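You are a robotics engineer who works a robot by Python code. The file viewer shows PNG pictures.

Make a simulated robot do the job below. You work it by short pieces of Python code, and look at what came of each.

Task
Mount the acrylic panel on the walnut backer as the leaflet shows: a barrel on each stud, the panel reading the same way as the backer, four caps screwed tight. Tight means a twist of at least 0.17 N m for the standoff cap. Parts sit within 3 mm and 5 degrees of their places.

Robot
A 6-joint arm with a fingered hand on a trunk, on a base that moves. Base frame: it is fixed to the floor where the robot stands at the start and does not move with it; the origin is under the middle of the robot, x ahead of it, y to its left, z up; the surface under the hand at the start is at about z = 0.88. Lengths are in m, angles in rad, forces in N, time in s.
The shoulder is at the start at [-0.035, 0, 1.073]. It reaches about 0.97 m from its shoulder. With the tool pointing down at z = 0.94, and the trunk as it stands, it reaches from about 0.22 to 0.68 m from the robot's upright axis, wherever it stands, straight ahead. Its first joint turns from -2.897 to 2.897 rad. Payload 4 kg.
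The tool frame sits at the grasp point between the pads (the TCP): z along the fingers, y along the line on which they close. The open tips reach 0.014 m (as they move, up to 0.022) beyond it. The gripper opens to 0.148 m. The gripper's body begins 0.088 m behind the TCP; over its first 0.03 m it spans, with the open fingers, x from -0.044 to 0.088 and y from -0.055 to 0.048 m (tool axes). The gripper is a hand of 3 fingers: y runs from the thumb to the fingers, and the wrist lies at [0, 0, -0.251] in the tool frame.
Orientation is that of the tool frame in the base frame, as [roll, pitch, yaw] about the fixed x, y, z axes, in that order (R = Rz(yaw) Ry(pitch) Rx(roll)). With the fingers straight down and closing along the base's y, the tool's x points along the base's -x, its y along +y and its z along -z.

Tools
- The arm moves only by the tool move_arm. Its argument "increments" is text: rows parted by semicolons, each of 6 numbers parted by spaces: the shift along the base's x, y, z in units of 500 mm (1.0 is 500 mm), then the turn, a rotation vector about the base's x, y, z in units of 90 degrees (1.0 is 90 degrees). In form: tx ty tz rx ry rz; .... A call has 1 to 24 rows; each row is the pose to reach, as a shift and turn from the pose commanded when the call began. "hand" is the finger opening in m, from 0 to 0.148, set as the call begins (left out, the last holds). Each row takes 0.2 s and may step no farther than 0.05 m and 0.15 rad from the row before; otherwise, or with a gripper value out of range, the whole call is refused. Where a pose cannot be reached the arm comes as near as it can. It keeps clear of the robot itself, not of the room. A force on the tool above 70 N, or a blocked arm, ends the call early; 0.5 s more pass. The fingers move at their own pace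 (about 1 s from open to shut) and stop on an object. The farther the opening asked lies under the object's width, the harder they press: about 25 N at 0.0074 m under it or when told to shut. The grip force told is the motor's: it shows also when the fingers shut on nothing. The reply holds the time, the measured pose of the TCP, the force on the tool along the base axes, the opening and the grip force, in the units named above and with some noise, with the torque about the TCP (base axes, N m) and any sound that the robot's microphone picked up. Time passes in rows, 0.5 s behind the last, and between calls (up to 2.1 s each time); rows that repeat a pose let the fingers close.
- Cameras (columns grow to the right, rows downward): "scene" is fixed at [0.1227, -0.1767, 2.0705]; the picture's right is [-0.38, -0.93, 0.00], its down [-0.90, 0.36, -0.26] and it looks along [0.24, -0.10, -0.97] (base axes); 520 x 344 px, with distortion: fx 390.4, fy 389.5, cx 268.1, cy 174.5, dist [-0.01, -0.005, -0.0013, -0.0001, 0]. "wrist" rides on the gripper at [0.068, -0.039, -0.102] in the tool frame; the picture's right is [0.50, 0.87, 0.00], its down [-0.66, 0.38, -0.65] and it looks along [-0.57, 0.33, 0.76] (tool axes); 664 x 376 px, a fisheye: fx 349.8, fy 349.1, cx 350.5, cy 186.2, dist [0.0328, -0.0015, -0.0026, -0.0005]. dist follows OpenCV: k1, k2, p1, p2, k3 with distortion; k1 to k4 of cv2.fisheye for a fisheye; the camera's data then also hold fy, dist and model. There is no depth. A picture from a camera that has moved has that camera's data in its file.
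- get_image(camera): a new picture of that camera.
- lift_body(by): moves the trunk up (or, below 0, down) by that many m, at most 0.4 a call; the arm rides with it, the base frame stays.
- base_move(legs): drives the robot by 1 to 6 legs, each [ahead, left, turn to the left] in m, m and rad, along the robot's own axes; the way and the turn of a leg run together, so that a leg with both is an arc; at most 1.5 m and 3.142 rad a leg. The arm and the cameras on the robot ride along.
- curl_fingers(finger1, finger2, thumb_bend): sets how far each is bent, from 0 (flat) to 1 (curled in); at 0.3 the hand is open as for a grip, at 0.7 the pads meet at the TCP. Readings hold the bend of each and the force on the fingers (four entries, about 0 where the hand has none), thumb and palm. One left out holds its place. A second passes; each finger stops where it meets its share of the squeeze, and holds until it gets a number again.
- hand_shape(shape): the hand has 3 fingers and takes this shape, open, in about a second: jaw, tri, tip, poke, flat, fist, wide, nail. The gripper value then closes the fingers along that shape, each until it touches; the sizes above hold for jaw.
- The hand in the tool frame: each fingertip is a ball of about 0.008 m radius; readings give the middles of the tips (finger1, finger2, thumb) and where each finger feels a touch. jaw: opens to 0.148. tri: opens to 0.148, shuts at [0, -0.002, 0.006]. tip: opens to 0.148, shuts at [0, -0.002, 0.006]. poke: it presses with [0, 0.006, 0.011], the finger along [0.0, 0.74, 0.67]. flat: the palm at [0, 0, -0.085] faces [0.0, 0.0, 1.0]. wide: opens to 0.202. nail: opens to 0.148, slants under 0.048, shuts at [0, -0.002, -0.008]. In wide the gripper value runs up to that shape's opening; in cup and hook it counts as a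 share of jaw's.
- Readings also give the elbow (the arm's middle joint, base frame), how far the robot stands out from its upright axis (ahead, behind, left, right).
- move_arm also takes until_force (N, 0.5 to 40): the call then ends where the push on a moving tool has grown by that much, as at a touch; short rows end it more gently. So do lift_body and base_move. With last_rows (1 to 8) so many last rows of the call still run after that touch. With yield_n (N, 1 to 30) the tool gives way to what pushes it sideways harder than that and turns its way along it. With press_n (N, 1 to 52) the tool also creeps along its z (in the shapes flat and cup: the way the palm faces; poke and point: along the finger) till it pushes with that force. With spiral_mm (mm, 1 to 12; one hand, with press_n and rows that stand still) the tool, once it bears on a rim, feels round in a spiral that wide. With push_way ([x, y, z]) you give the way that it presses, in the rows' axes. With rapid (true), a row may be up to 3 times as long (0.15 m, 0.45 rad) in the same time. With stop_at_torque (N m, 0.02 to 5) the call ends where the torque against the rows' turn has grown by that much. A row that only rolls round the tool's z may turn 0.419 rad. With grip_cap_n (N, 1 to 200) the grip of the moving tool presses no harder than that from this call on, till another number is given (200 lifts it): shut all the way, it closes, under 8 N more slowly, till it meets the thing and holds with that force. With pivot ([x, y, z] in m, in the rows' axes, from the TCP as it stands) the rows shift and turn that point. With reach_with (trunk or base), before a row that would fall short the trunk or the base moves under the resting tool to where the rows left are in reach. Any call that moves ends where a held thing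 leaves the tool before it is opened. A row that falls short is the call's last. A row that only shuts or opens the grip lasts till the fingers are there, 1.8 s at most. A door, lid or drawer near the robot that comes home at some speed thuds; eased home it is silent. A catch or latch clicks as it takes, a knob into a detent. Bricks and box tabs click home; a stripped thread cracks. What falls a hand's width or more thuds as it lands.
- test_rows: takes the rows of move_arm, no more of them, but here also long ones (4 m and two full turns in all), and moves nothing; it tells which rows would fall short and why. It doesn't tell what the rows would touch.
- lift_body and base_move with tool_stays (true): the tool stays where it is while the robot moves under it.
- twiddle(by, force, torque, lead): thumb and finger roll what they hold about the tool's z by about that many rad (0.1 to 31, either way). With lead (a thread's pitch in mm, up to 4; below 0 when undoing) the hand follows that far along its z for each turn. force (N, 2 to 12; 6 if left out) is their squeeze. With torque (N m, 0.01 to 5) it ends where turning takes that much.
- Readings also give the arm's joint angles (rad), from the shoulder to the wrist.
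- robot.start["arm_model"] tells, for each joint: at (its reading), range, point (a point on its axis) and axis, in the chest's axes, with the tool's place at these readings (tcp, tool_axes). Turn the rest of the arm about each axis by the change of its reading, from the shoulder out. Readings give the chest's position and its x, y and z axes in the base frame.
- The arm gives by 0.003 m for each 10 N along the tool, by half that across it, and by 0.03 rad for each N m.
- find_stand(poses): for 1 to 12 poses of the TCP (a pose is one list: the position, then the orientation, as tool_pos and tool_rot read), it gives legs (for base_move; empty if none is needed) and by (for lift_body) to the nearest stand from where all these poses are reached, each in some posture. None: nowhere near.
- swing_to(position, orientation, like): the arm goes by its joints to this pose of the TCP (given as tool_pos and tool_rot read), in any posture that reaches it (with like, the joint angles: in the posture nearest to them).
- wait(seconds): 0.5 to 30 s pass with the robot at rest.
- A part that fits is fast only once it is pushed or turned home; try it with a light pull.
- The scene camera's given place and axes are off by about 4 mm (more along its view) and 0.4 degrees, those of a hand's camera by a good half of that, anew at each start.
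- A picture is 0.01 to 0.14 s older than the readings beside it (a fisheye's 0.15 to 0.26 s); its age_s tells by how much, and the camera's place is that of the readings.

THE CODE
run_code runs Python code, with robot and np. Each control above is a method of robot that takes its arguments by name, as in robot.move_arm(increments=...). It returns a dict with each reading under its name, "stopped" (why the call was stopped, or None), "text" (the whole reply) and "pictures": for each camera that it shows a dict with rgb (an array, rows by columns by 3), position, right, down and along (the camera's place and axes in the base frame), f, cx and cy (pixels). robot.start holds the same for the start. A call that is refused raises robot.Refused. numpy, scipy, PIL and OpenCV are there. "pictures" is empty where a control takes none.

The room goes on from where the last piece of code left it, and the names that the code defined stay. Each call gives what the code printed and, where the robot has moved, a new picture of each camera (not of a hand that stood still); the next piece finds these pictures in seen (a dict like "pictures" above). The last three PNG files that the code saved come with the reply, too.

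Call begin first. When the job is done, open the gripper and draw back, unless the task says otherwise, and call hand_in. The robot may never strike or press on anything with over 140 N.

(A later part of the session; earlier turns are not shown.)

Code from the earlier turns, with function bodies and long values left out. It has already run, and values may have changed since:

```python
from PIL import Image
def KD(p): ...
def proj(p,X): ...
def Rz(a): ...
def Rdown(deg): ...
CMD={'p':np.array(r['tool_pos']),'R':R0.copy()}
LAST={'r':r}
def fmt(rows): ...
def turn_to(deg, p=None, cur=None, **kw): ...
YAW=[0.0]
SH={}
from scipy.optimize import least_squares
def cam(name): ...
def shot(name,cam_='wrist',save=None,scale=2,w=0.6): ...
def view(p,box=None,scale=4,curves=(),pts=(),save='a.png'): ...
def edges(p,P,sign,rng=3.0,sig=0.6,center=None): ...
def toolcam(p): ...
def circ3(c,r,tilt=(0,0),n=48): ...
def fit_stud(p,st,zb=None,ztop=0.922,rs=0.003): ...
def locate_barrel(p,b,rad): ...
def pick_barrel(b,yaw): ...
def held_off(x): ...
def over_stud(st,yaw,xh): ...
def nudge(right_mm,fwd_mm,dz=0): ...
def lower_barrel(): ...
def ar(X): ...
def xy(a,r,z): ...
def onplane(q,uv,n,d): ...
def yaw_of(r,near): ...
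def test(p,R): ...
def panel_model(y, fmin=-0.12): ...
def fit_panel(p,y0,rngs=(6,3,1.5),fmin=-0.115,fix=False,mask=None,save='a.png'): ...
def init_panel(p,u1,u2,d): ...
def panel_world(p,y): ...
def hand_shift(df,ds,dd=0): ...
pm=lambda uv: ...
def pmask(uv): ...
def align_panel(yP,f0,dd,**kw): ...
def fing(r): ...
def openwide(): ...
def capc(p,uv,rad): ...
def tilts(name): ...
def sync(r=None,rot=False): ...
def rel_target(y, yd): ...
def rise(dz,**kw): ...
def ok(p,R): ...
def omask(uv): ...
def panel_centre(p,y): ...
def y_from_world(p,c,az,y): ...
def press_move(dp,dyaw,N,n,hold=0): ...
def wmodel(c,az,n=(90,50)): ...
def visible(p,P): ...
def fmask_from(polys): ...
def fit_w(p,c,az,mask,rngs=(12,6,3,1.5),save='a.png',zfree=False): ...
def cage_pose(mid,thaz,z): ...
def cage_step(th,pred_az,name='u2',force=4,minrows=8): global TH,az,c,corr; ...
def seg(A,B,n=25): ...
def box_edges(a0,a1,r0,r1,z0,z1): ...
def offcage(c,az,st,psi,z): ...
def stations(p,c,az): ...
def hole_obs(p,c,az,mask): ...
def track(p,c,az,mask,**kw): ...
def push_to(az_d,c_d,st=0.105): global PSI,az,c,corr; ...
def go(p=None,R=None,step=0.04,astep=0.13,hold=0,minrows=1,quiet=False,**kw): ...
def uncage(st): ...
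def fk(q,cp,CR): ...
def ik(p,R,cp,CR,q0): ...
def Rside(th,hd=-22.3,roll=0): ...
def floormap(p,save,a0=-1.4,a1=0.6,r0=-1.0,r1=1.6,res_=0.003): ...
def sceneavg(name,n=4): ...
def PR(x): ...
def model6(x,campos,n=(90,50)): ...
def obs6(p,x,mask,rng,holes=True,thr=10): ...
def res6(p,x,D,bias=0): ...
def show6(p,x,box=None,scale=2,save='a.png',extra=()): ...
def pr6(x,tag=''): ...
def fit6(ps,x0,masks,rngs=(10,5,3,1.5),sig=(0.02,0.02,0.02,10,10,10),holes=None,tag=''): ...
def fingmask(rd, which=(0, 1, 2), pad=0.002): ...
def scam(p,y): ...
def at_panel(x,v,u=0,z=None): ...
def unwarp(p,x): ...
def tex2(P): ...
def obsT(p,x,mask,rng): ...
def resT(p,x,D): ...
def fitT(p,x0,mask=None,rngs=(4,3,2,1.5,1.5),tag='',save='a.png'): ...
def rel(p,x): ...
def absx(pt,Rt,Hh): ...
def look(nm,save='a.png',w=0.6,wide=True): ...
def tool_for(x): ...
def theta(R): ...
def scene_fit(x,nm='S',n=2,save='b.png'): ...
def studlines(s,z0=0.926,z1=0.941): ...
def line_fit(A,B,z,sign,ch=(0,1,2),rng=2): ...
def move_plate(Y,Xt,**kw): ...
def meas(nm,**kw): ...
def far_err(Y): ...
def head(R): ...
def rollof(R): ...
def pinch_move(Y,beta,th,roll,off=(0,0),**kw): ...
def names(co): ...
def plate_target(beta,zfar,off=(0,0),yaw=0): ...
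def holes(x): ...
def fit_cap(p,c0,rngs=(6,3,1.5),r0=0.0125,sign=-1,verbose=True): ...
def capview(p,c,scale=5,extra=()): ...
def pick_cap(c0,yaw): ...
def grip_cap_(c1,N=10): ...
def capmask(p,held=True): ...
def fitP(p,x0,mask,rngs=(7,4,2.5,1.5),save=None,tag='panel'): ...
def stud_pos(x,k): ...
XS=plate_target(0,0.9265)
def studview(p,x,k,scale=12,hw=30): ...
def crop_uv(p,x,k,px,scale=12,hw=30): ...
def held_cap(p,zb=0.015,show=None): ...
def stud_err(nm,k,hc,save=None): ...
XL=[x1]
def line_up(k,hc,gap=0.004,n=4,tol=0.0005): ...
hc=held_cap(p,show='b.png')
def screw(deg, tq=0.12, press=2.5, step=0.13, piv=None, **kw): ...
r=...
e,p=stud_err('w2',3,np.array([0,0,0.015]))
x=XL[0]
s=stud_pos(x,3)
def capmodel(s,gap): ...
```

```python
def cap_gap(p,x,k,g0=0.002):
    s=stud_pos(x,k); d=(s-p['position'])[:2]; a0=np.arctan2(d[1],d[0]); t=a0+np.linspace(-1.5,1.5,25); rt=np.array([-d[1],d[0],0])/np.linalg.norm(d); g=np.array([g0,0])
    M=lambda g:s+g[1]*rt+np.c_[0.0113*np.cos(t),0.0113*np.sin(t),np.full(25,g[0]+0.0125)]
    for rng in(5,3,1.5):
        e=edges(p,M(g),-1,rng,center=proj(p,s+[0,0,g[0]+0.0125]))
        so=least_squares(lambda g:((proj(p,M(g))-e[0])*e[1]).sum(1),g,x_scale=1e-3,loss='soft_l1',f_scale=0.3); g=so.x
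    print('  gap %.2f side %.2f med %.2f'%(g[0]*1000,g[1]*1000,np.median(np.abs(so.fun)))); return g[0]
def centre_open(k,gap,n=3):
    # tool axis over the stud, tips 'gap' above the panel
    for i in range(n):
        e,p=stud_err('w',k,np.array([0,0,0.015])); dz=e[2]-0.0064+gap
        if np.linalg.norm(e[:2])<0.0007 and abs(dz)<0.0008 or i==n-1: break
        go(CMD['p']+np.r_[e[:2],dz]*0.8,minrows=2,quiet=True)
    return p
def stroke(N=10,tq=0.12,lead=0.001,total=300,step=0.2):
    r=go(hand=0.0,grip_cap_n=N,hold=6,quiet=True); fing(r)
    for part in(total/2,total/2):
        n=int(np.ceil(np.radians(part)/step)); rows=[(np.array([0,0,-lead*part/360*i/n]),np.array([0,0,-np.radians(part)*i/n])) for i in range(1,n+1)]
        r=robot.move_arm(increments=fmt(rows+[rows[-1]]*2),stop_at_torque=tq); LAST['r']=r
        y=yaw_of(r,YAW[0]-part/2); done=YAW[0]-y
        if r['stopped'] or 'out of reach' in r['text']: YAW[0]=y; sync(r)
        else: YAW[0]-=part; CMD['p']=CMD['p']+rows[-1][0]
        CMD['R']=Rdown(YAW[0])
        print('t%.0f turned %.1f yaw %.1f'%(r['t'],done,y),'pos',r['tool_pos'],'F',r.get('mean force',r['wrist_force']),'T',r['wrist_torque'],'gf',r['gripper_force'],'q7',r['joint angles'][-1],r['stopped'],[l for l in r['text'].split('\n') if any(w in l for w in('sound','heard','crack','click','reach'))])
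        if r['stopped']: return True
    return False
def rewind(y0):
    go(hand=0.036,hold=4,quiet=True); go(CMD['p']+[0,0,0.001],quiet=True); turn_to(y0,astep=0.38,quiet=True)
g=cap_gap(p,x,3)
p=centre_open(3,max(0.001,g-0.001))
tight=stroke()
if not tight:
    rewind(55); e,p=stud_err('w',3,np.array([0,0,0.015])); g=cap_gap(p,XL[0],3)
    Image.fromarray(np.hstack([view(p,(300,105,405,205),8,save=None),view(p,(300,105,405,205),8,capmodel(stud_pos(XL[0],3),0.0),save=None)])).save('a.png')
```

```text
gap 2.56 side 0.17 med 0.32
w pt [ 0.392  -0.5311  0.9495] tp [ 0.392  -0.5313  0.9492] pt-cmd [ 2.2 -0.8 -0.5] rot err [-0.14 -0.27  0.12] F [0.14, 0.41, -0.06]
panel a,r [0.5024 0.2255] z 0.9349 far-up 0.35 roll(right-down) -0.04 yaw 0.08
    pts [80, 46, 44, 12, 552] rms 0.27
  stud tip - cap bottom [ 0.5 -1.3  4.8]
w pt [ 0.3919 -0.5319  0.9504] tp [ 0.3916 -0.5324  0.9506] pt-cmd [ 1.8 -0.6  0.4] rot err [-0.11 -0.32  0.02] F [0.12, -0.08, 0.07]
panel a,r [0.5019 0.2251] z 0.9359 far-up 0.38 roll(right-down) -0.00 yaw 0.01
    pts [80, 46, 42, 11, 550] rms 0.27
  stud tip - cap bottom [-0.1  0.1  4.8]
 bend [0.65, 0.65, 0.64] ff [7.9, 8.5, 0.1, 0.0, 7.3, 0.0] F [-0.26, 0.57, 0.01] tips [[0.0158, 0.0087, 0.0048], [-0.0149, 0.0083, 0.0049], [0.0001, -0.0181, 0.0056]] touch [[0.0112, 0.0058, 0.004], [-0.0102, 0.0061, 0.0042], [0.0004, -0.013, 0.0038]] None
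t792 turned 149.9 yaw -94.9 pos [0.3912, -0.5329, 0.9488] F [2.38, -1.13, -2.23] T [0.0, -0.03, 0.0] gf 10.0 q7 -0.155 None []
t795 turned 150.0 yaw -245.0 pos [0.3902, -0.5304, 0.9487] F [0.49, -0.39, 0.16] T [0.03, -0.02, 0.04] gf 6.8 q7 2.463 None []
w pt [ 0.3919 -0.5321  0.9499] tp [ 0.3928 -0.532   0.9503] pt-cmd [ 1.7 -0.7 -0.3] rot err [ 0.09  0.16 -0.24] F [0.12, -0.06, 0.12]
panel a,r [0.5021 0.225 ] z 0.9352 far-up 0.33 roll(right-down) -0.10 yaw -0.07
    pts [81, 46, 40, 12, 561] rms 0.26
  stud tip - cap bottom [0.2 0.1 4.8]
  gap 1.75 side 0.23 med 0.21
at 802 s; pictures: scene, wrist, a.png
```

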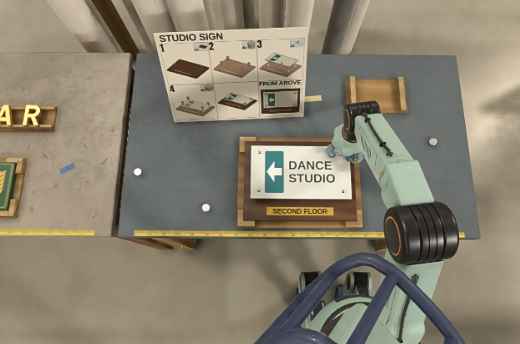

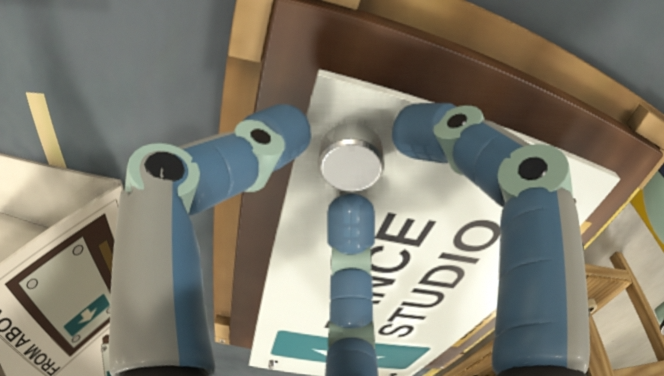

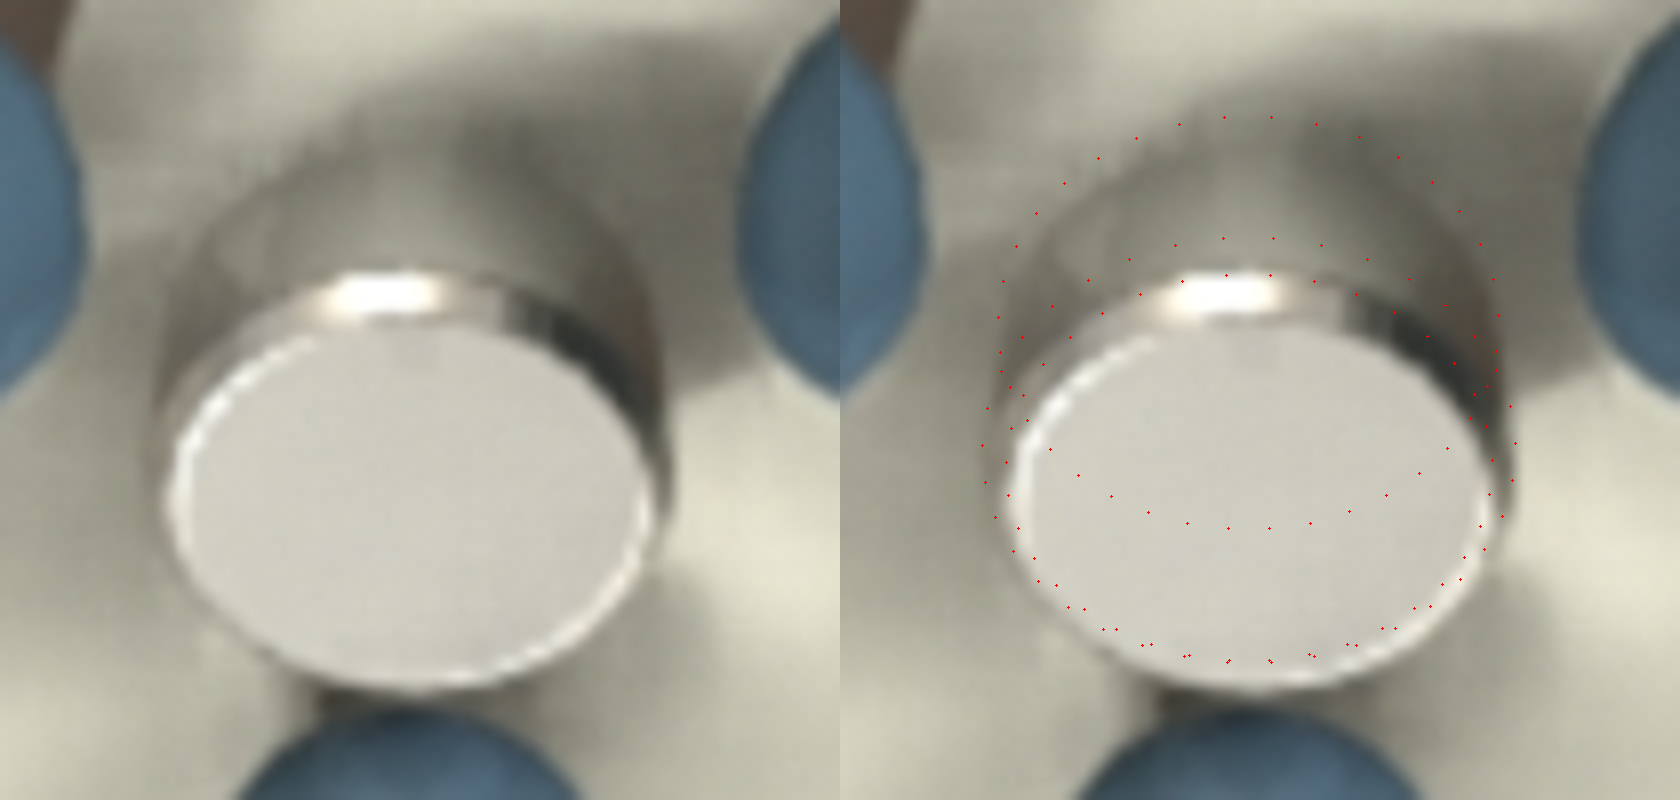

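```python
for i in range(4):
    p=centre_open(3,max(0.0008,g-0.0012))
    tight=stroke(N=12,tq=0.10,step=0.14)
    if tight: break
    rewind(55); e,p=stud_err('w',3,np.array([0,0,0.015])); g=cap_gap(p,XL[0],3)
Ts=[robot.wait(seconds=0.5)['wrist_torque'][2] for i in range(6)]; print(Ts,np.mean(Ts)); print(LAST['r']['text'])
```

```text
w pt [ 0.3919 -0.5321  0.9499] tp [ 0.3928 -0.532   0.9503] pt-cmd [ 1.8 -0.7 -0.3] rot err [ 0.05  0.11 -0.26] F [0.16, 0.07, 0.17]
panel a,r [0.502  0.2251] z 0.9351 far-up 0.38 roll(right-down) -0.11 yaw -0.02
    pts [81, 47, 40, 12, 562] rms 0.27
  stud tip - cap bottom [0.2 0.1 4.8]
w pt [ 0.3916 -0.5319  0.9489] tp [ 0.3907 -0.5316  0.9489] pt-cmd [ 1.3 -0.6 -0.6] rot err [ 0.12  0.16 -0.26] F [0.3, -0.1, 0.03]
panel a,r [0.5017 0.225 ] z 0.9352 far-up 0.32 roll(right-down) -0.08 yaw -0.02
    pts [81, 46, 39, 10, 563] rms 0.27
  stud tip - cap bottom [0.2 0.1 5.8]
 bend [0.65, 0.65, 0.64] ff [9.9, 9.9, 0.1, 0.1, 10.8, 0.1] F [0.31, -0.37, -0.03] tips [[0.0161, 0.0085, 0.0051], [-0.0149, 0.0091, 0.0059], [-0.0003, -0.0172, 0.0064]] touch [[0.0107, 0.0056, 0.0051], [-0.0104, 0.0057, 0.0044], [0.0003, -0.0115, 0.0053]] None
t811 turned 150.2 yaw -95.2 pos [0.3918, -0.5332, 0.949] F [1.34, -2.26, -2.88] T [-0.01, -0.01, 0.06] gf 11.8 q7 -0.148 None []
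t815 turned 150.2 yaw -245.2 pos [0.3909, -0.5319, 0.9484] F [2.2, -1.1, 0.11] T [-0.03, -0.05, 0.02] gf 12.0 q7 2.461 None []
w pt [ 0.3911 -0.5296  0.9489] tp [ 0.3915 -0.5301  0.9489] pt-cmd [ 0.9  1.6 -0.8] rot err [ 0.01 -0.09  0.01] F [-0.18, 0.34, -0.08]
panel a,r [0.501  0.2241] z 0.9345 far-up 0.43 roll(right-down) -0.05 yaw -0.03
    pts [80, 46, 37, 13, 574] rms 0.27
  stud tip - cap bottom [ 0.3 -1.1  5.1]
  gap 0.94 side 0.22 med 0.21
w pt [ 0.3912 -0.5297  0.9489] tp [ 0.3915 -0.5302  0.9489] pt-cmd [ 0.9  1.6 -0.7] rot err [ 0.02 -0.09 -0.  ] F [-0.09, -0.2, 0.11]
panel a,r [0.501  0.2243] z 0.9345 far-up 0.43 roll(right-down) -0.06 yaw 0.03
    pts [80, 46, 38, 13, 576] rms 0.27
  stud tip - cap bottom [ 0.2 -1.1  5. ]
w pt [ 0.3902 -0.5323  0.9487] tp [ 0.3908 -0.5315  0.9494] pt-cmd [-0.2 -0.2 -0.5] rot err [-0.01 -0.08  0.  ] F [0.12, 0.12, 0.12]
panel a,r [0.5011 0.2256] z 0.9353 far-up 0.43 roll(right-down) -0.09 yaw 0.04
    pts [81, 45, 32, 10, 570] rms 0.28
  stud tip - cap bottom [0.8 0.3 6.1]
w pt [ 0.392  -0.5323  0.9487] tp [ 0.3919 -0.5327  0.9486] pt-cmd [ 0.9 -0.4 -0.9] rot err [ 0.02 -0.13 -0.05] F [0.12, -0.11, -0.01]
panel a,r [0.5019 0.2248] z 0.9353 far-up 0.45 roll(right-down) -0.04 yaw -0.02
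    pts [81, 45, 32, 9, 581] rms 0.29
  stud tip - cap bottom [-0.1  0.7  6.1]
 bend [0.65, 0.65, 0.66] ff [10.4, 9.6, 0.0, 0.1, 12.3, 0.0] F [0.79, -0.54, 0.24] tips [[0.0154, 0.0095, 0.0064], [-0.016, 0.0094, 0.0045], [0.0, -0.0158, 0.0061]] touch [[0.0108, 0.007, 0.0045], [-0.0107, 0.007, 0.0052], [-0.0002, -0.0099, 0.0068]] None
t833 turned 149.7 yaw -94.7 pos [0.3904, -0.5325, 0.9493] F [-1.07, 0.55, -0.4] T [-0.04, -0.01, 0.06] gf 11.8 q7 -0.159 None []
t837 turned 150.3 yaw -245.3 pos [0.3926, -0.5328, 0.9481] F [0.51, 3.1, -0.92] T [0.05, -0.01, 0.04] gf 11.4 q7 2.461 None []
w pt [ 0.3911 -0.5315  0.9483] tp [ 0.391  -0.5314  0.9481] pt-cmd [ 0.   0.4 -1.5] rot err [ 0.09 -0.05  0.21] F [-0.15, 0.08, 0.17]
panel a,r [0.5013 0.2258] z 0.9345 far-up 0.34 roll(right-down) 0.01 yaw 0.05
    pts [81, 45, 36, 12, 570] rms 0.25
  stud tip - cap bottom [ 0.1 -0.8  5.4]
  gap 0.06 side 0.21 med 0.23
w pt [ 0.3911 -0.5315  0.9483] tp [ 0.391  -0.5314  0.9481] pt-cmd [-0.   0.4 -1.5] rot err [ 0.09 -0.05  0.2 ] F [-0.09, -0.13, 0.04]
panel a,r [0.5011 0.2258] z 0.9345 far-up 0.33 roll(right-down) 0.01 yaw 0.12
    pts [81, 45, 36, 12, 570] rms 0.26
  stud tip - cap bottom [ 0.1 -0.7  5.4]
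w pt [ 0.3916 -0.5328  0.9494] tp [ 0.3922 -0.5327  0.9489] pt-cmd [ 0.4 -0.3 -0.2] rot err [ 0.04 -0.01  0.2 ] F [-0.07, 0.15, 0.18]
panel a,r [0.5014 0.2255] z 0.9354 far-up 0.32 roll(right-down) -0.06 yaw 0.12
    pts [81, 45, 33, 11, 569] rms 0.28
  stud tip - cap bottom [0.  0.8 5.4]
w pt [ 0.3916 -0.5328  0.9494] tp [ 0.3922 -0.5327  0.9489] pt-cmd [ 0.4 -1.  -0. ] rot err [ 0.04 -0.    0.2 ] F [0.1, -0.01, 0.16]
panel a,r [0.5014 0.2255] z 0.9354 far-up 0.32 roll(right-down) -0.07 yaw 0.12
    pts [81, 45, 33, 11, 570] rms 0.28
  stud tip - cap bottom [0.  0.8 5.4]
 bend [0.65, 0.65, 0.64] ff [9.7, 10.5, 0.0, 0.0, 10.0, 0.0] F [0.0, -0.07, 0.18] tips [[0.0159, 0.0091, 0.0056], [-0.0146, 0.0094, 0.0048], [0.0001, -0.0181, 0.0047]] touch [[0.0109, 0.0064, 0.0045], [-0.0109, 0.0063, 0.0048], [-0.0003, -0.0116, 0.0047]] None
t854 turned 149.7 yaw -94.7 pos [0.3922, -0.5325, 0.9484] F [-0.49, 0.26, -0.18] T [-0.01, -0.04, 0.05] gf 12.3 q7 -0.157 None []
t859 turned 149.9 yaw -244.9 pos [0.3929, -0.5327, 0.9481] F [-0.74, -1.71, -0.35] T [-0.05, -0.02, 0.03] gf 12.1 q7 2.456 None []
w pt [ 0.393  -0.5321  0.9494] tp [ 0.3922 -0.5323  0.9494] pt-cmd [ 1.8 -0.2 -0.2] rot err [-0.08 -0.07 -0.11] F [-0.09, 0.6, -0.04]
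panel a,r [0.5026 0.2252] z 0.9357 far-up 0.41 roll(right-down) -0.05 yaw -0.04
    pts [81, 44, 28, 9, 580] rms 0.26
  stud tip - cap bottom [-0.6 -0.2  5.8]
  gap -0.72 side 0.22 med 0.28
w pt [ 0.393  -0.5321  0.9494] tp [ 0.3922 -0.5323  0.9494] pt-cmd [ 1.8 -0.2 -0.2] rot err [-0.08 -0.07 -0.12] F [0.22, -0.08, 0.02]
panel a,r [0.5025 0.2252] z 0.9357 far-up 0.42 roll(right-down) -0.05 yaw 0.01
    pts [81, 44, 28, 9, 581] rms 0.27
  stud tip - cap bottom [-0.5 -0.2  5.8]
 bend [0.64, 0.65, 0.65] ff [9.8, 10.1, 0.0, 0.0, 12.6, 0.0] F [1.38, -0.38, -0.04] tips [[0.0157, 0.0105, 0.0048], [-0.0147, 0.008, 0.0047], [-0.0004, -0.0169, 0.0064]] touch [[0.0122, 0.007, 0.0058], [-0.0101, 0.0055, 0.0063], [-0.0005, -0.0112, 0.0064]] None
t872 turned 150.2 yaw -95.2 pos [0.3909, -0.533, 0.9492] F [-2.83, -1.87, 0.07] T [-0.05, 0.05, 0.07] gf 11.9 q7 -0.152 None []
t878 turned 150.1 yaw -245.1 pos [0.3924, -0.5317, 0.9551] F [2.03, 2.14, 11.4] T [0.01, -0.04, 0.1] gf 5.6 q7 2.466 None []
w pt [ 0.3919 -0.5328  0.9497] tp [ 0.3925 -0.5326  0.9501] pt-cmd [ 0.7 -0.9 -0.1] rot err [-0.18 -0.03 -0.14] F [-0.2, -0.22, -0.05]
panel a,r [0.503  0.2261] z 0.9352 far-up 0.34 roll(right-down) -0.07 yaw -0.04
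    pts [81, 45, 32, 10, 569] rms 0.26
  stud tip - cap bottom [ 0.6 -0.4  4.9]
  gap -1.04 side 0.31 med 0.30
[-0.03, 0.01, -0.02, -0.03, -0.01, -0.02] -0.016666666666666666
t: 885.0
tool_pos: [0.3925, -0.5326, 0.9501]
tool_rot: [-3.14, -0.002, -2.185]
wrist_force: [0.3, 0.6, -0.1]
mean force: [-0.2, -0.22, -0.05]
wrist_torque: [0.03, 0.0, -0.01]
finger_gap: 0.0356
gripper_force: 0.1
shape: tip
bend: [0.6, 0.6, 0.6]
finger forces: [0.0, 0.1, 0.0, 0.1, 0.0, 0.1]
fingertips: [[0.0231, 0.0125, 0.0064], [-0.0221, 0.0125, 0.0063], [0.0005, -0.0264, 0.0054]]
joint angles: [-0.129, 0.351, 0.0, 1.702, -0.03, 0.922, -2.772]
elbow: [0.1005, -0.4611, 1.3786]
trunk travel left (down, up): [-0.225, 0.092]
robot x, y, heading: [-0.0805, -0.4079, -0.384]
stands out: [0.547, 0.302, 0.356, 0.26]
chest position: [-0.1344, -0.3853, 1.0774]
chest axes: [[0.9129, -0.3717, -0.1686], [0.3771, 0.9262, 0.0], [0.1561, -0.0636, 0.9857]]
at 888 s; pictures: scene, wrist
```

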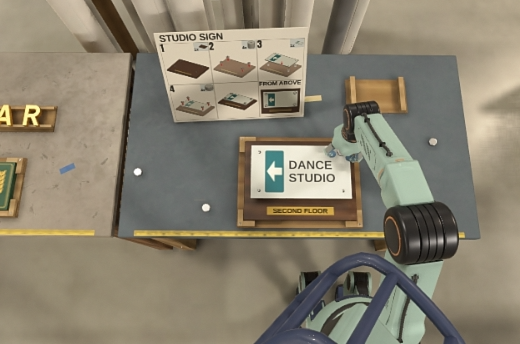

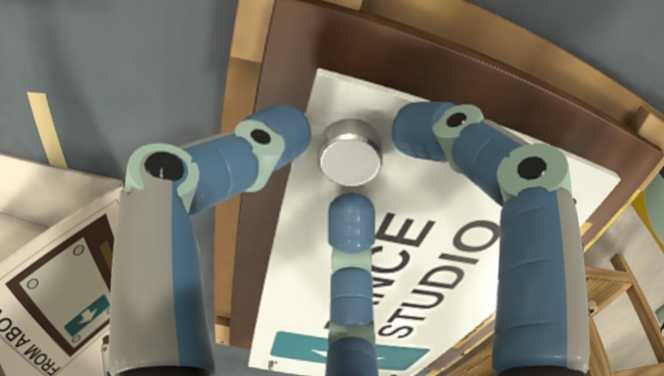

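```python
def tz(n=4):
    rs_=[robot.wait(seconds=0.5) for i in range(n)]; LAST['r']=rs_[-1]
    return np.mean([r['wrist_torque'][2] for r in rs_]),np.mean([r['mean force'] for r in rs_],0)
def seat_tips():
    r=go(CMD['p']+[0,0,-0.006],step=0.001,until_force=2,quiet=True); fing(r); print(r['tool_pos'])
def twist(deg,tq=None,step=0.03):
    n=int(np.ceil(np.radians(abs(deg))/step)); rows=[(np.zeros(3),np.array([0,0,-np.radians(deg)*i/n])) for i in range(1,n+1)]
    r=robot.move_arm(increments=fmt(rows),**({'stop_at_torque':tq} if tq else {})); LAST['r']=r
    if r['stopped']: YAW[0]=yaw_of(r,YAW[0]); sync(r)
    else: YAW[0]-=deg
    CMD['R']=Rdown(YAW[0]); return r
def snd(r): return [l for l in r['text'].split('\n') if any(w in l for w in('sound','heard','crack','click','reach','micro'))]
p=centre_open(3,0.0015); seat_tips()
b0,F=tz(6); print('open',b0,F)
r=go(hand=0.0,grip_cap_n=40,hold=6,quiet=True); fing(r)
b1,F=tz(4); print('gripped',b1,F)
for i in range(8):
    r=twist(4); t_,F=tz(3); print('yaw %.1f T first %.2f mean %.3f'%(yaw_of(r,YAW[0]),r['wrist_torque'][2],t_),np.round(F,1),'z',r['tool_pos'][2],'gf',r['gripper_force'],r['finger forces'],r['finger_gap'],snd(r))
    if t_-b0>0.215 or F[2]>7: break
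fing(LAST['r'])
```

```text
w pt [ 0.3919 -0.5328  0.9497] tp [ 0.3925 -0.5326  0.9502] pt-cmd [ 0.7 -0.9 -0.1] rot err [-0.18 -0.03 -0.16] F [0.29, -0.16, -0.32]
panel a,r [0.5029 0.2261] z 0.9353 far-up 0.32 roll(right-down) -0.08 yaw 0.02
    pts [81, 45, 32, 10, 569] rms 0.25
  stud tip - cap bottom [ 0.6 -0.4  5. ]
w pt [ 0.3926 -0.5311  0.9484] tp [ 0.3919 -0.5317  0.9483] pt-cmd [ 1.   1.1 -1.5] rot err [-0.14 -0.04 -0.16] F [-0.24, 0.01, 0.03]
panel a,r [0.503  0.2253] z 0.9341 far-up 0.30 roll(right-down) -0.03 yaw 0.01
    pts [80, 44, 35, 11, 570] rms 0.27
  stud tip - cap bottom [ 0.2 -1.3  5. ]
w pt [ 0.3924 -0.5333  0.9498] tp [ 0.3928 -0.5338  0.9507] pt-cmd [ 0.5 -0.  -0.1] rot err [-0.17 -0.01 -0.13] F [0.19, -0.04, 0.27]
panel a,r [0.5025 0.2264] z 0.9354 far-up 0.30 roll(right-down) -0.07 yaw 0.03
    pts [81, 44, 31, 10, 576] rms 0.27
  stud tip - cap bottom [-0.3 -0.   5. ]
 bend [0.6, 0.6, 0.6] ff [0.0, 0.1, 0.0, 0.0, 0.0, 0.0] F [-0.9, -0.8, 0.3] tips [[0.0231, 0.0125, 0.0064], [-0.0228, 0.012, 0.006], [0.0005, -0.0264, 0.0054]] touch None stopped in row 4: the force on the tool changed by as much as was asked; the commanded pose now lies on the row's line, as far along as the tool got
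[0.3931, -0.5333, 0.9482]
open 0.013333333333333334 [0.0283 0.03   0.0933]
 bend [0.66, 0.66, 0.65] ff [21.4, 22.5, 0.1, 0.1, 21.4, 0.0] F [-0.24, 0.05, 0.28] tips [[0.0137, 0.0067, 0.0051], [-0.0135, 0.0074, 0.0052], [-0.0002, -0.015, 0.0049]] touch [[0.011, 0.0059, 0.0049], [-0.0108, 0.0061, 0.0045], [-0.0003, -0.0112, 0.0047]] None
gripped -4.336808689942018e-19 [-0.4225 -0.4825  0.1025]
yaw 51.3 T first 0.08 mean 0.130 [ 1.5 -1.1 -2. ] z 0.9489 gf 25.0 [21.9, 22.7, 0.1, 0.1, 22.2, 0.0] 0.0203 []
yaw 47.4 T first 0.20 mean 0.193 [-1.   0.  -2.9] z 0.949 gf 25.2 [23.4, 22.1, 0.0, 0.0, 21.9, 0.0] 0.0203 []
yaw 43.8 T first 0.20 mean 0.193 [-1.6  0.3 -1. ] z 0.9488 gf 24.3 [23.4, 23.2, 0.0, 0.1, 21.3, 0.0] 0.0203 []
yaw 39.5 T first 0.25 mean 0.240 [-1.5  0.4  0.1] z 0.9488 gf 24.9 [22.5, 23.3, 0.0, 0.1, 22.6, 0.0] 0.0203 []
 bend [0.66, 0.66, 0.65] ff [22.4, 23.2, 0.0, 0.0, 22.9, 0.0] F [-1.54, 0.11, -0.07] tips [[0.0141, 0.0082, 0.0052], [-0.0143, 0.0086, 0.0055], [0.0, -0.015, 0.005]] touch [[0.0106, 0.006, 0.0051], [-0.0111, 0.0058, 0.0047], [0.0005, -0.0123, 0.0044]] None
at 910 s; pictures: scene, wrist
```

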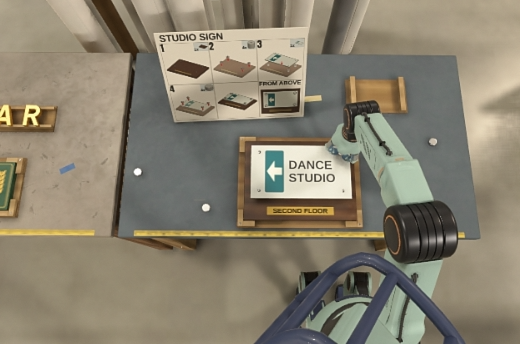

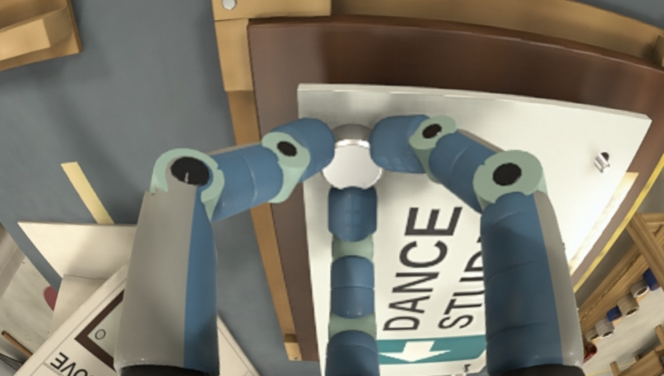

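```python
t_,F=tz(6); print('held torque',t_,F)
TQ={3:t_}
go(hand=0.036,hold=4,quiet=True); print('open',tz(4))
e,p=stud_err('w',3,np.array([0,0,0.015])); g=cap_gap(p,XL[0],3,-0.001)
Image.fromarray(view(p,(280,85,425,225),7,save=None)).save('c.png')
go(np.r_[CMD['p'][:2],1.0],step=0.015,quiet=True)
C3=np.array([0.3254,-0.8378,0.891])
turn_to(-100,np.r_[C3[:2],1.0],quiet=True)
p,c1=pick_cap(C3,-100)
Image.fromarray(np.hstack([capview(cam('p2'),c1),capview(p,c1)])).save('b.png')
```

```text
held torque 0.22833333333333336 [-1.1667  0.5583 -0.035 ]
open (np.float64(-0.0024999999999999996), array([ 0.13  , -0.0275,  0.35  ]))
w pt [ 0.3923 -0.5338  0.9483] tp [ 0.3923 -0.5339  0.949 ] pt-cmd [-0.8 -0.5  0.1] rot err [-0.07  0.21  0.02] F [-0.02, -0.16, 0.35]
panel a,r [0.5019 0.2257] z 0.9354 far-up 0.33 roll(right-down) -0.05 yaw -0.01
    pts [66, 12, 50, 3, 676] rms 0.28
  stud tip - cap bottom [0.1 1.  6.5]
  gap -1.07 side 0.30 med 0.18
t924 pos [0.3231, -0.8369, 0.946] yaw -100.0 z [-0.006  0.003 -1.   ] F [-0.8, -0.5, 0.1] T [0.01, 0.0, 0.0] gap 0.0425 gf 0.1 q7 -0.668 stop: None []
p1 pt [ 0.3227 -0.8372  0.9462] tp [ 0.323  -0.8369  0.9464] pt-cmd [-2.7  0.6  1.2] rot err [ 0.1   0.31 -0.04] F [0.27, -0.27, 0.16]
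  cap [ 0.3248 -0.8347  0.0123] pts 48 med 0.29
p2 pt [ 0.3264 -0.8346  0.9133] tp [ 0.3264 -0.835   0.9141] pt-cmd [-1.1  0.7  0.3] rot err [ 0.09  0.33 -0.  ] F [0.31, -0.1, -0.07]
  cap [ 0.3251 -0.8346  0.0125] pts 41 med 0.21
  e [-1.3  0. ]
p2 pt [ 0.3255 -0.8345  0.913 ] tp [ 0.3251 -0.8345  0.9141] pt-cmd [-0.9  0.9  0. ] rot err [0.08 0.3  0.  ] F [-0.28, -0.24, -0.25]
  cap [ 0.3251 -0.8346  0.0124] pts 37 med 0.18
  e [-0.4 -0.1]
t931 pos [0.3257, -0.8362, 0.8961] yaw -100.0 z [-0.004  0.002 -1.   ] F [-0.7, -0.2, 0.4] T [0.02, -0.02, 0.02] gap 0.0425 gf 0.1 q7 -0.665 stop: stopped in row 12: the force on the tool changed by as much as was asked; the commanded pose now lies on the row's line, as far along as the tool got []
 bend [0.59, 0.58, 0.58] ff [0.2, 0.3, 0.0, 0.0, 0.0, 0.0] F [-0.7, -0.2, 0.4] tips [[0.0249, 0.015, 0.0067], [-0.0252, 0.0156, 0.0059], [0.0003, -0.0282, 0.0062]] touch [None, [-0.0239, 0.0158, 0.0152], None] stopped in row 12: the force on the tool changed by as much as was asked; the commanded pose now lies on the row's line, as far along as the tool got
p3 pt [ 0.326  -0.8355  0.8954] tp [ 0.3257 -0.8362  0.8961] pt-cmd [ 0.3  0.7 -0.7] rot err [0.12 0.3  0.05] F [-0.28, 0.21, -0.18]
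  cap [ 0.3255 -0.8353  0.0127] pts 46 med 0.18
  e [-0.5  0.2 -5.4]
 bend [0.59, 0.58, 0.58] ff [0.1, 0.2, 0.1, 0.1, 0.1, 0.0] F [-0.28, 0.21, -0.18] tips [[0.0249, 0.015, 0.0067], [-0.0252, 0.0156, 0.0059], [0.0003, -0.0282, 0.0062]] touch None None
at 931 s; pictures: scene, wrist, c.png, b.png
```

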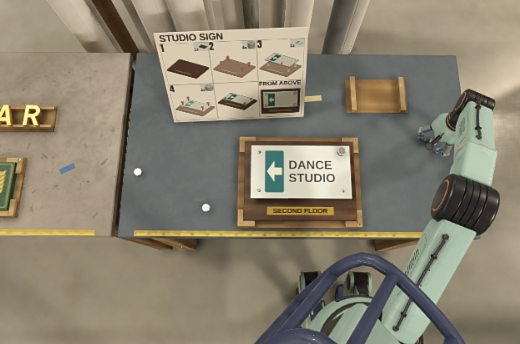

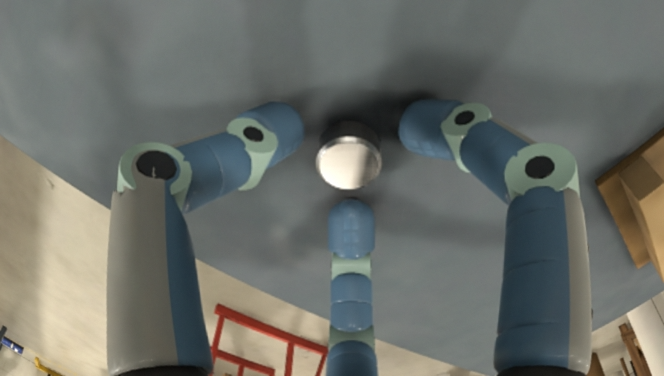

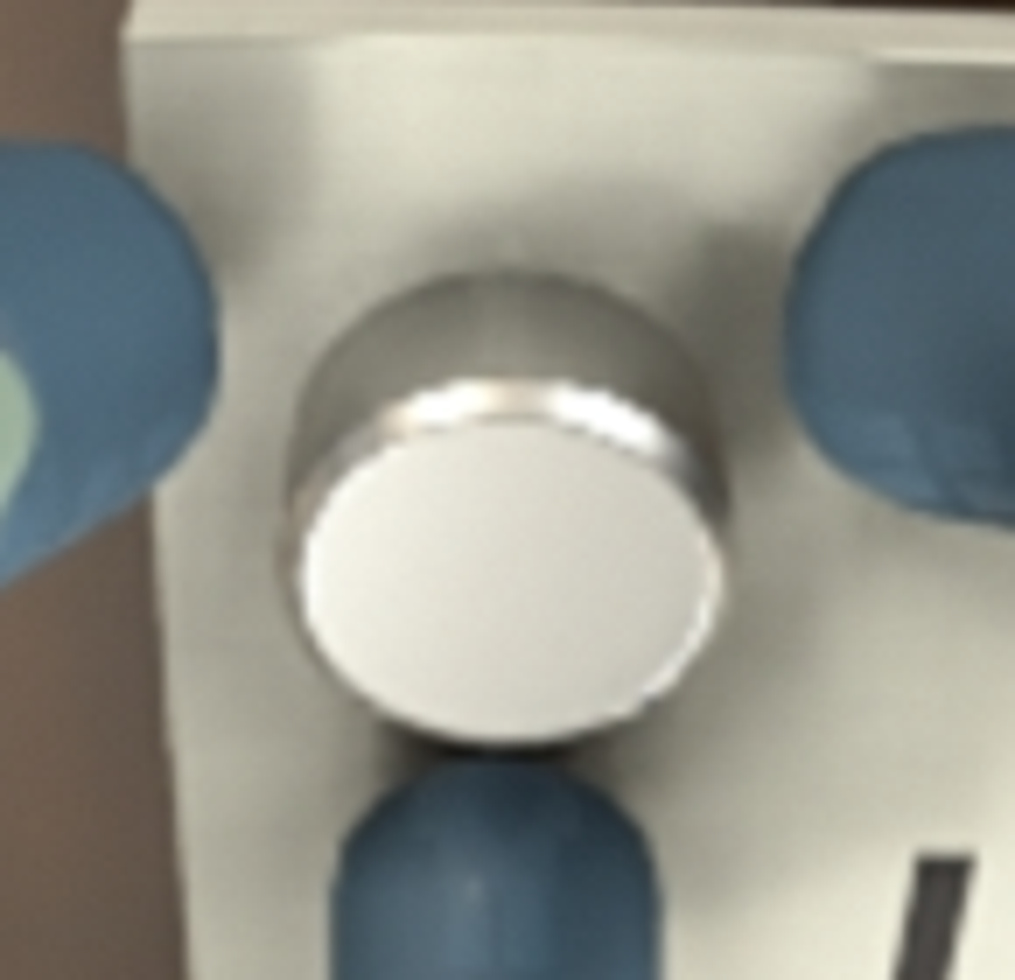

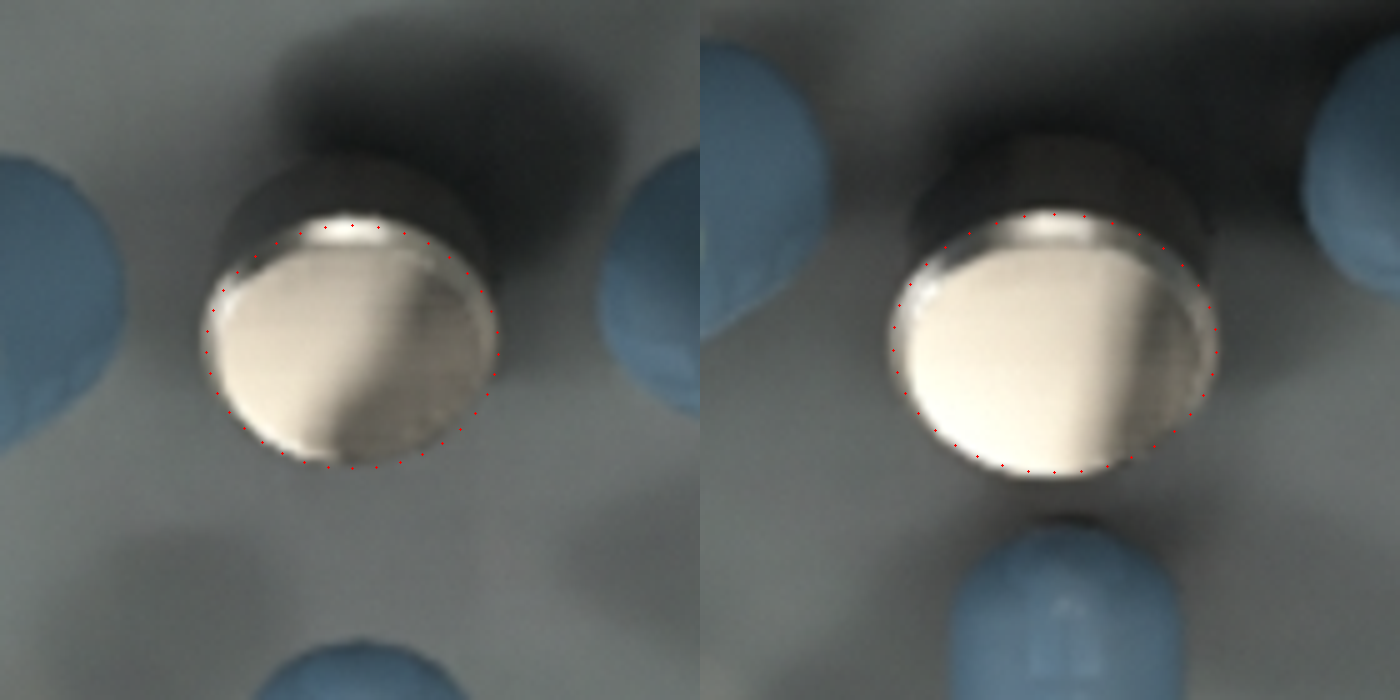

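```python
def grip_cap_(N=10):
    r=go(CMD['p']+[0,0,-0.001],hold=1,quiet=True)
    r=go(hand=0.0,grip_cap_n=N,hold=7,quiet=True); fing(r)
    assert 0.018<r['finger_gap']<0.027
    r=go(CMD['p']+[0,0,0.016],step=0.004,quiet=True)
    assert not r['stopped'],r['stopped']
    r=go([CMD['p'][0],CMD['p'][1],1.0],step=0.015,quiet=True); fing(r); assert not r['stopped'] and 0.018<r['finger_gap']<0.027
grip_cap_()
k=2; P_=np.r_[stud_pos(XS,k)[:2],1.0]; turn_to(-100,P_,step=0.03,quiet=True)
go(np.r_[P_[:2],0.987],quiet=True)
p0=shot('q0'); x0=fitP(p0,XS+[0,0,0.002,0,0,0.3],capmask(p0))
assert ok(CMD['p'],Rdown(0)); turn_to(0,quiet=True); assert ok(CMD['p'],Rdown(55)); turn_to(55,quiet=True)
p=shot('q1'); x1=fitP(p,XL[0],capmask(p),save='a.png'); XL[0]=x1
Image.fromarray(np.vstack([studview(p0,x0,k),studview(p,x1,k)])).save('b.png'); hc=held_cap(p,show='c.png')
```

```text
bend [0.65, 0.65, 0.64] ff [8.6, 7.8, 0.0, 0.1, 8.2, 0.0] F [0.0, -0.04, 1.17] tips [[0.0158, 0.0087, 0.006], [-0.0147, 0.0085, 0.0052], [0.0004, -0.0171, 0.0049]] touch [[0.0112, 0.0056, 0.0048], [-0.0105, 0.0072, 0.0051], [-0.0004, -0.0115, 0.0051]] None
 bend [0.65, 0.65, 0.64] ff [7.9, 7.3, 0.0, 0.1, 8.2, 0.1] F [0.3, 0.7, -1.0] tips [[0.015, 0.0079, 0.0052], [-0.0164, 0.0075, 0.005], [0.0004, -0.0171, 0.0049]] touch [[0.0109, 0.0046, 0.0059], [-0.0114, 0.0066, 0.0049], [-0.0004, -0.0127, 0.0048]] None
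q0 pt [ 0.2795 -0.4858  0.9864] tp [ 0.2792 -0.4862  0.9865] pt-cmd [-1.  -0.2 -0.6] rot err [ 0.06  0.26 -0.03] F [0.12, -0.05, 0.04]
panel a,r [0.5013 0.2218] z 0.9346 far-up -0.21 roll(right-down) -0.04 yaw 0.22
    pts [27, 22, 28, 0, 482] rms 0.23
q1 pt [ 0.2803 -0.4849  0.985 ] tp [ 0.2802 -0.4854  0.9849] pt-cmd [-0.2  0.8 -2. ] rot err [-0.27  0.17  0.04] F [0.3, -0.35, -0.47]
panel a,r [0.5029 0.2246] z 0.9346 far-up 0.11 roll(right-down) 0.09 yaw 0.09
    pts [64, 41, 38, 22, 300] rms 0.25
  cap in hand (camera) [-0.08 -0.16] true [-1.04 -0.02 15.  ]
at 948 s; pictures: scene, wrist, a.png, b.png, c.png
```

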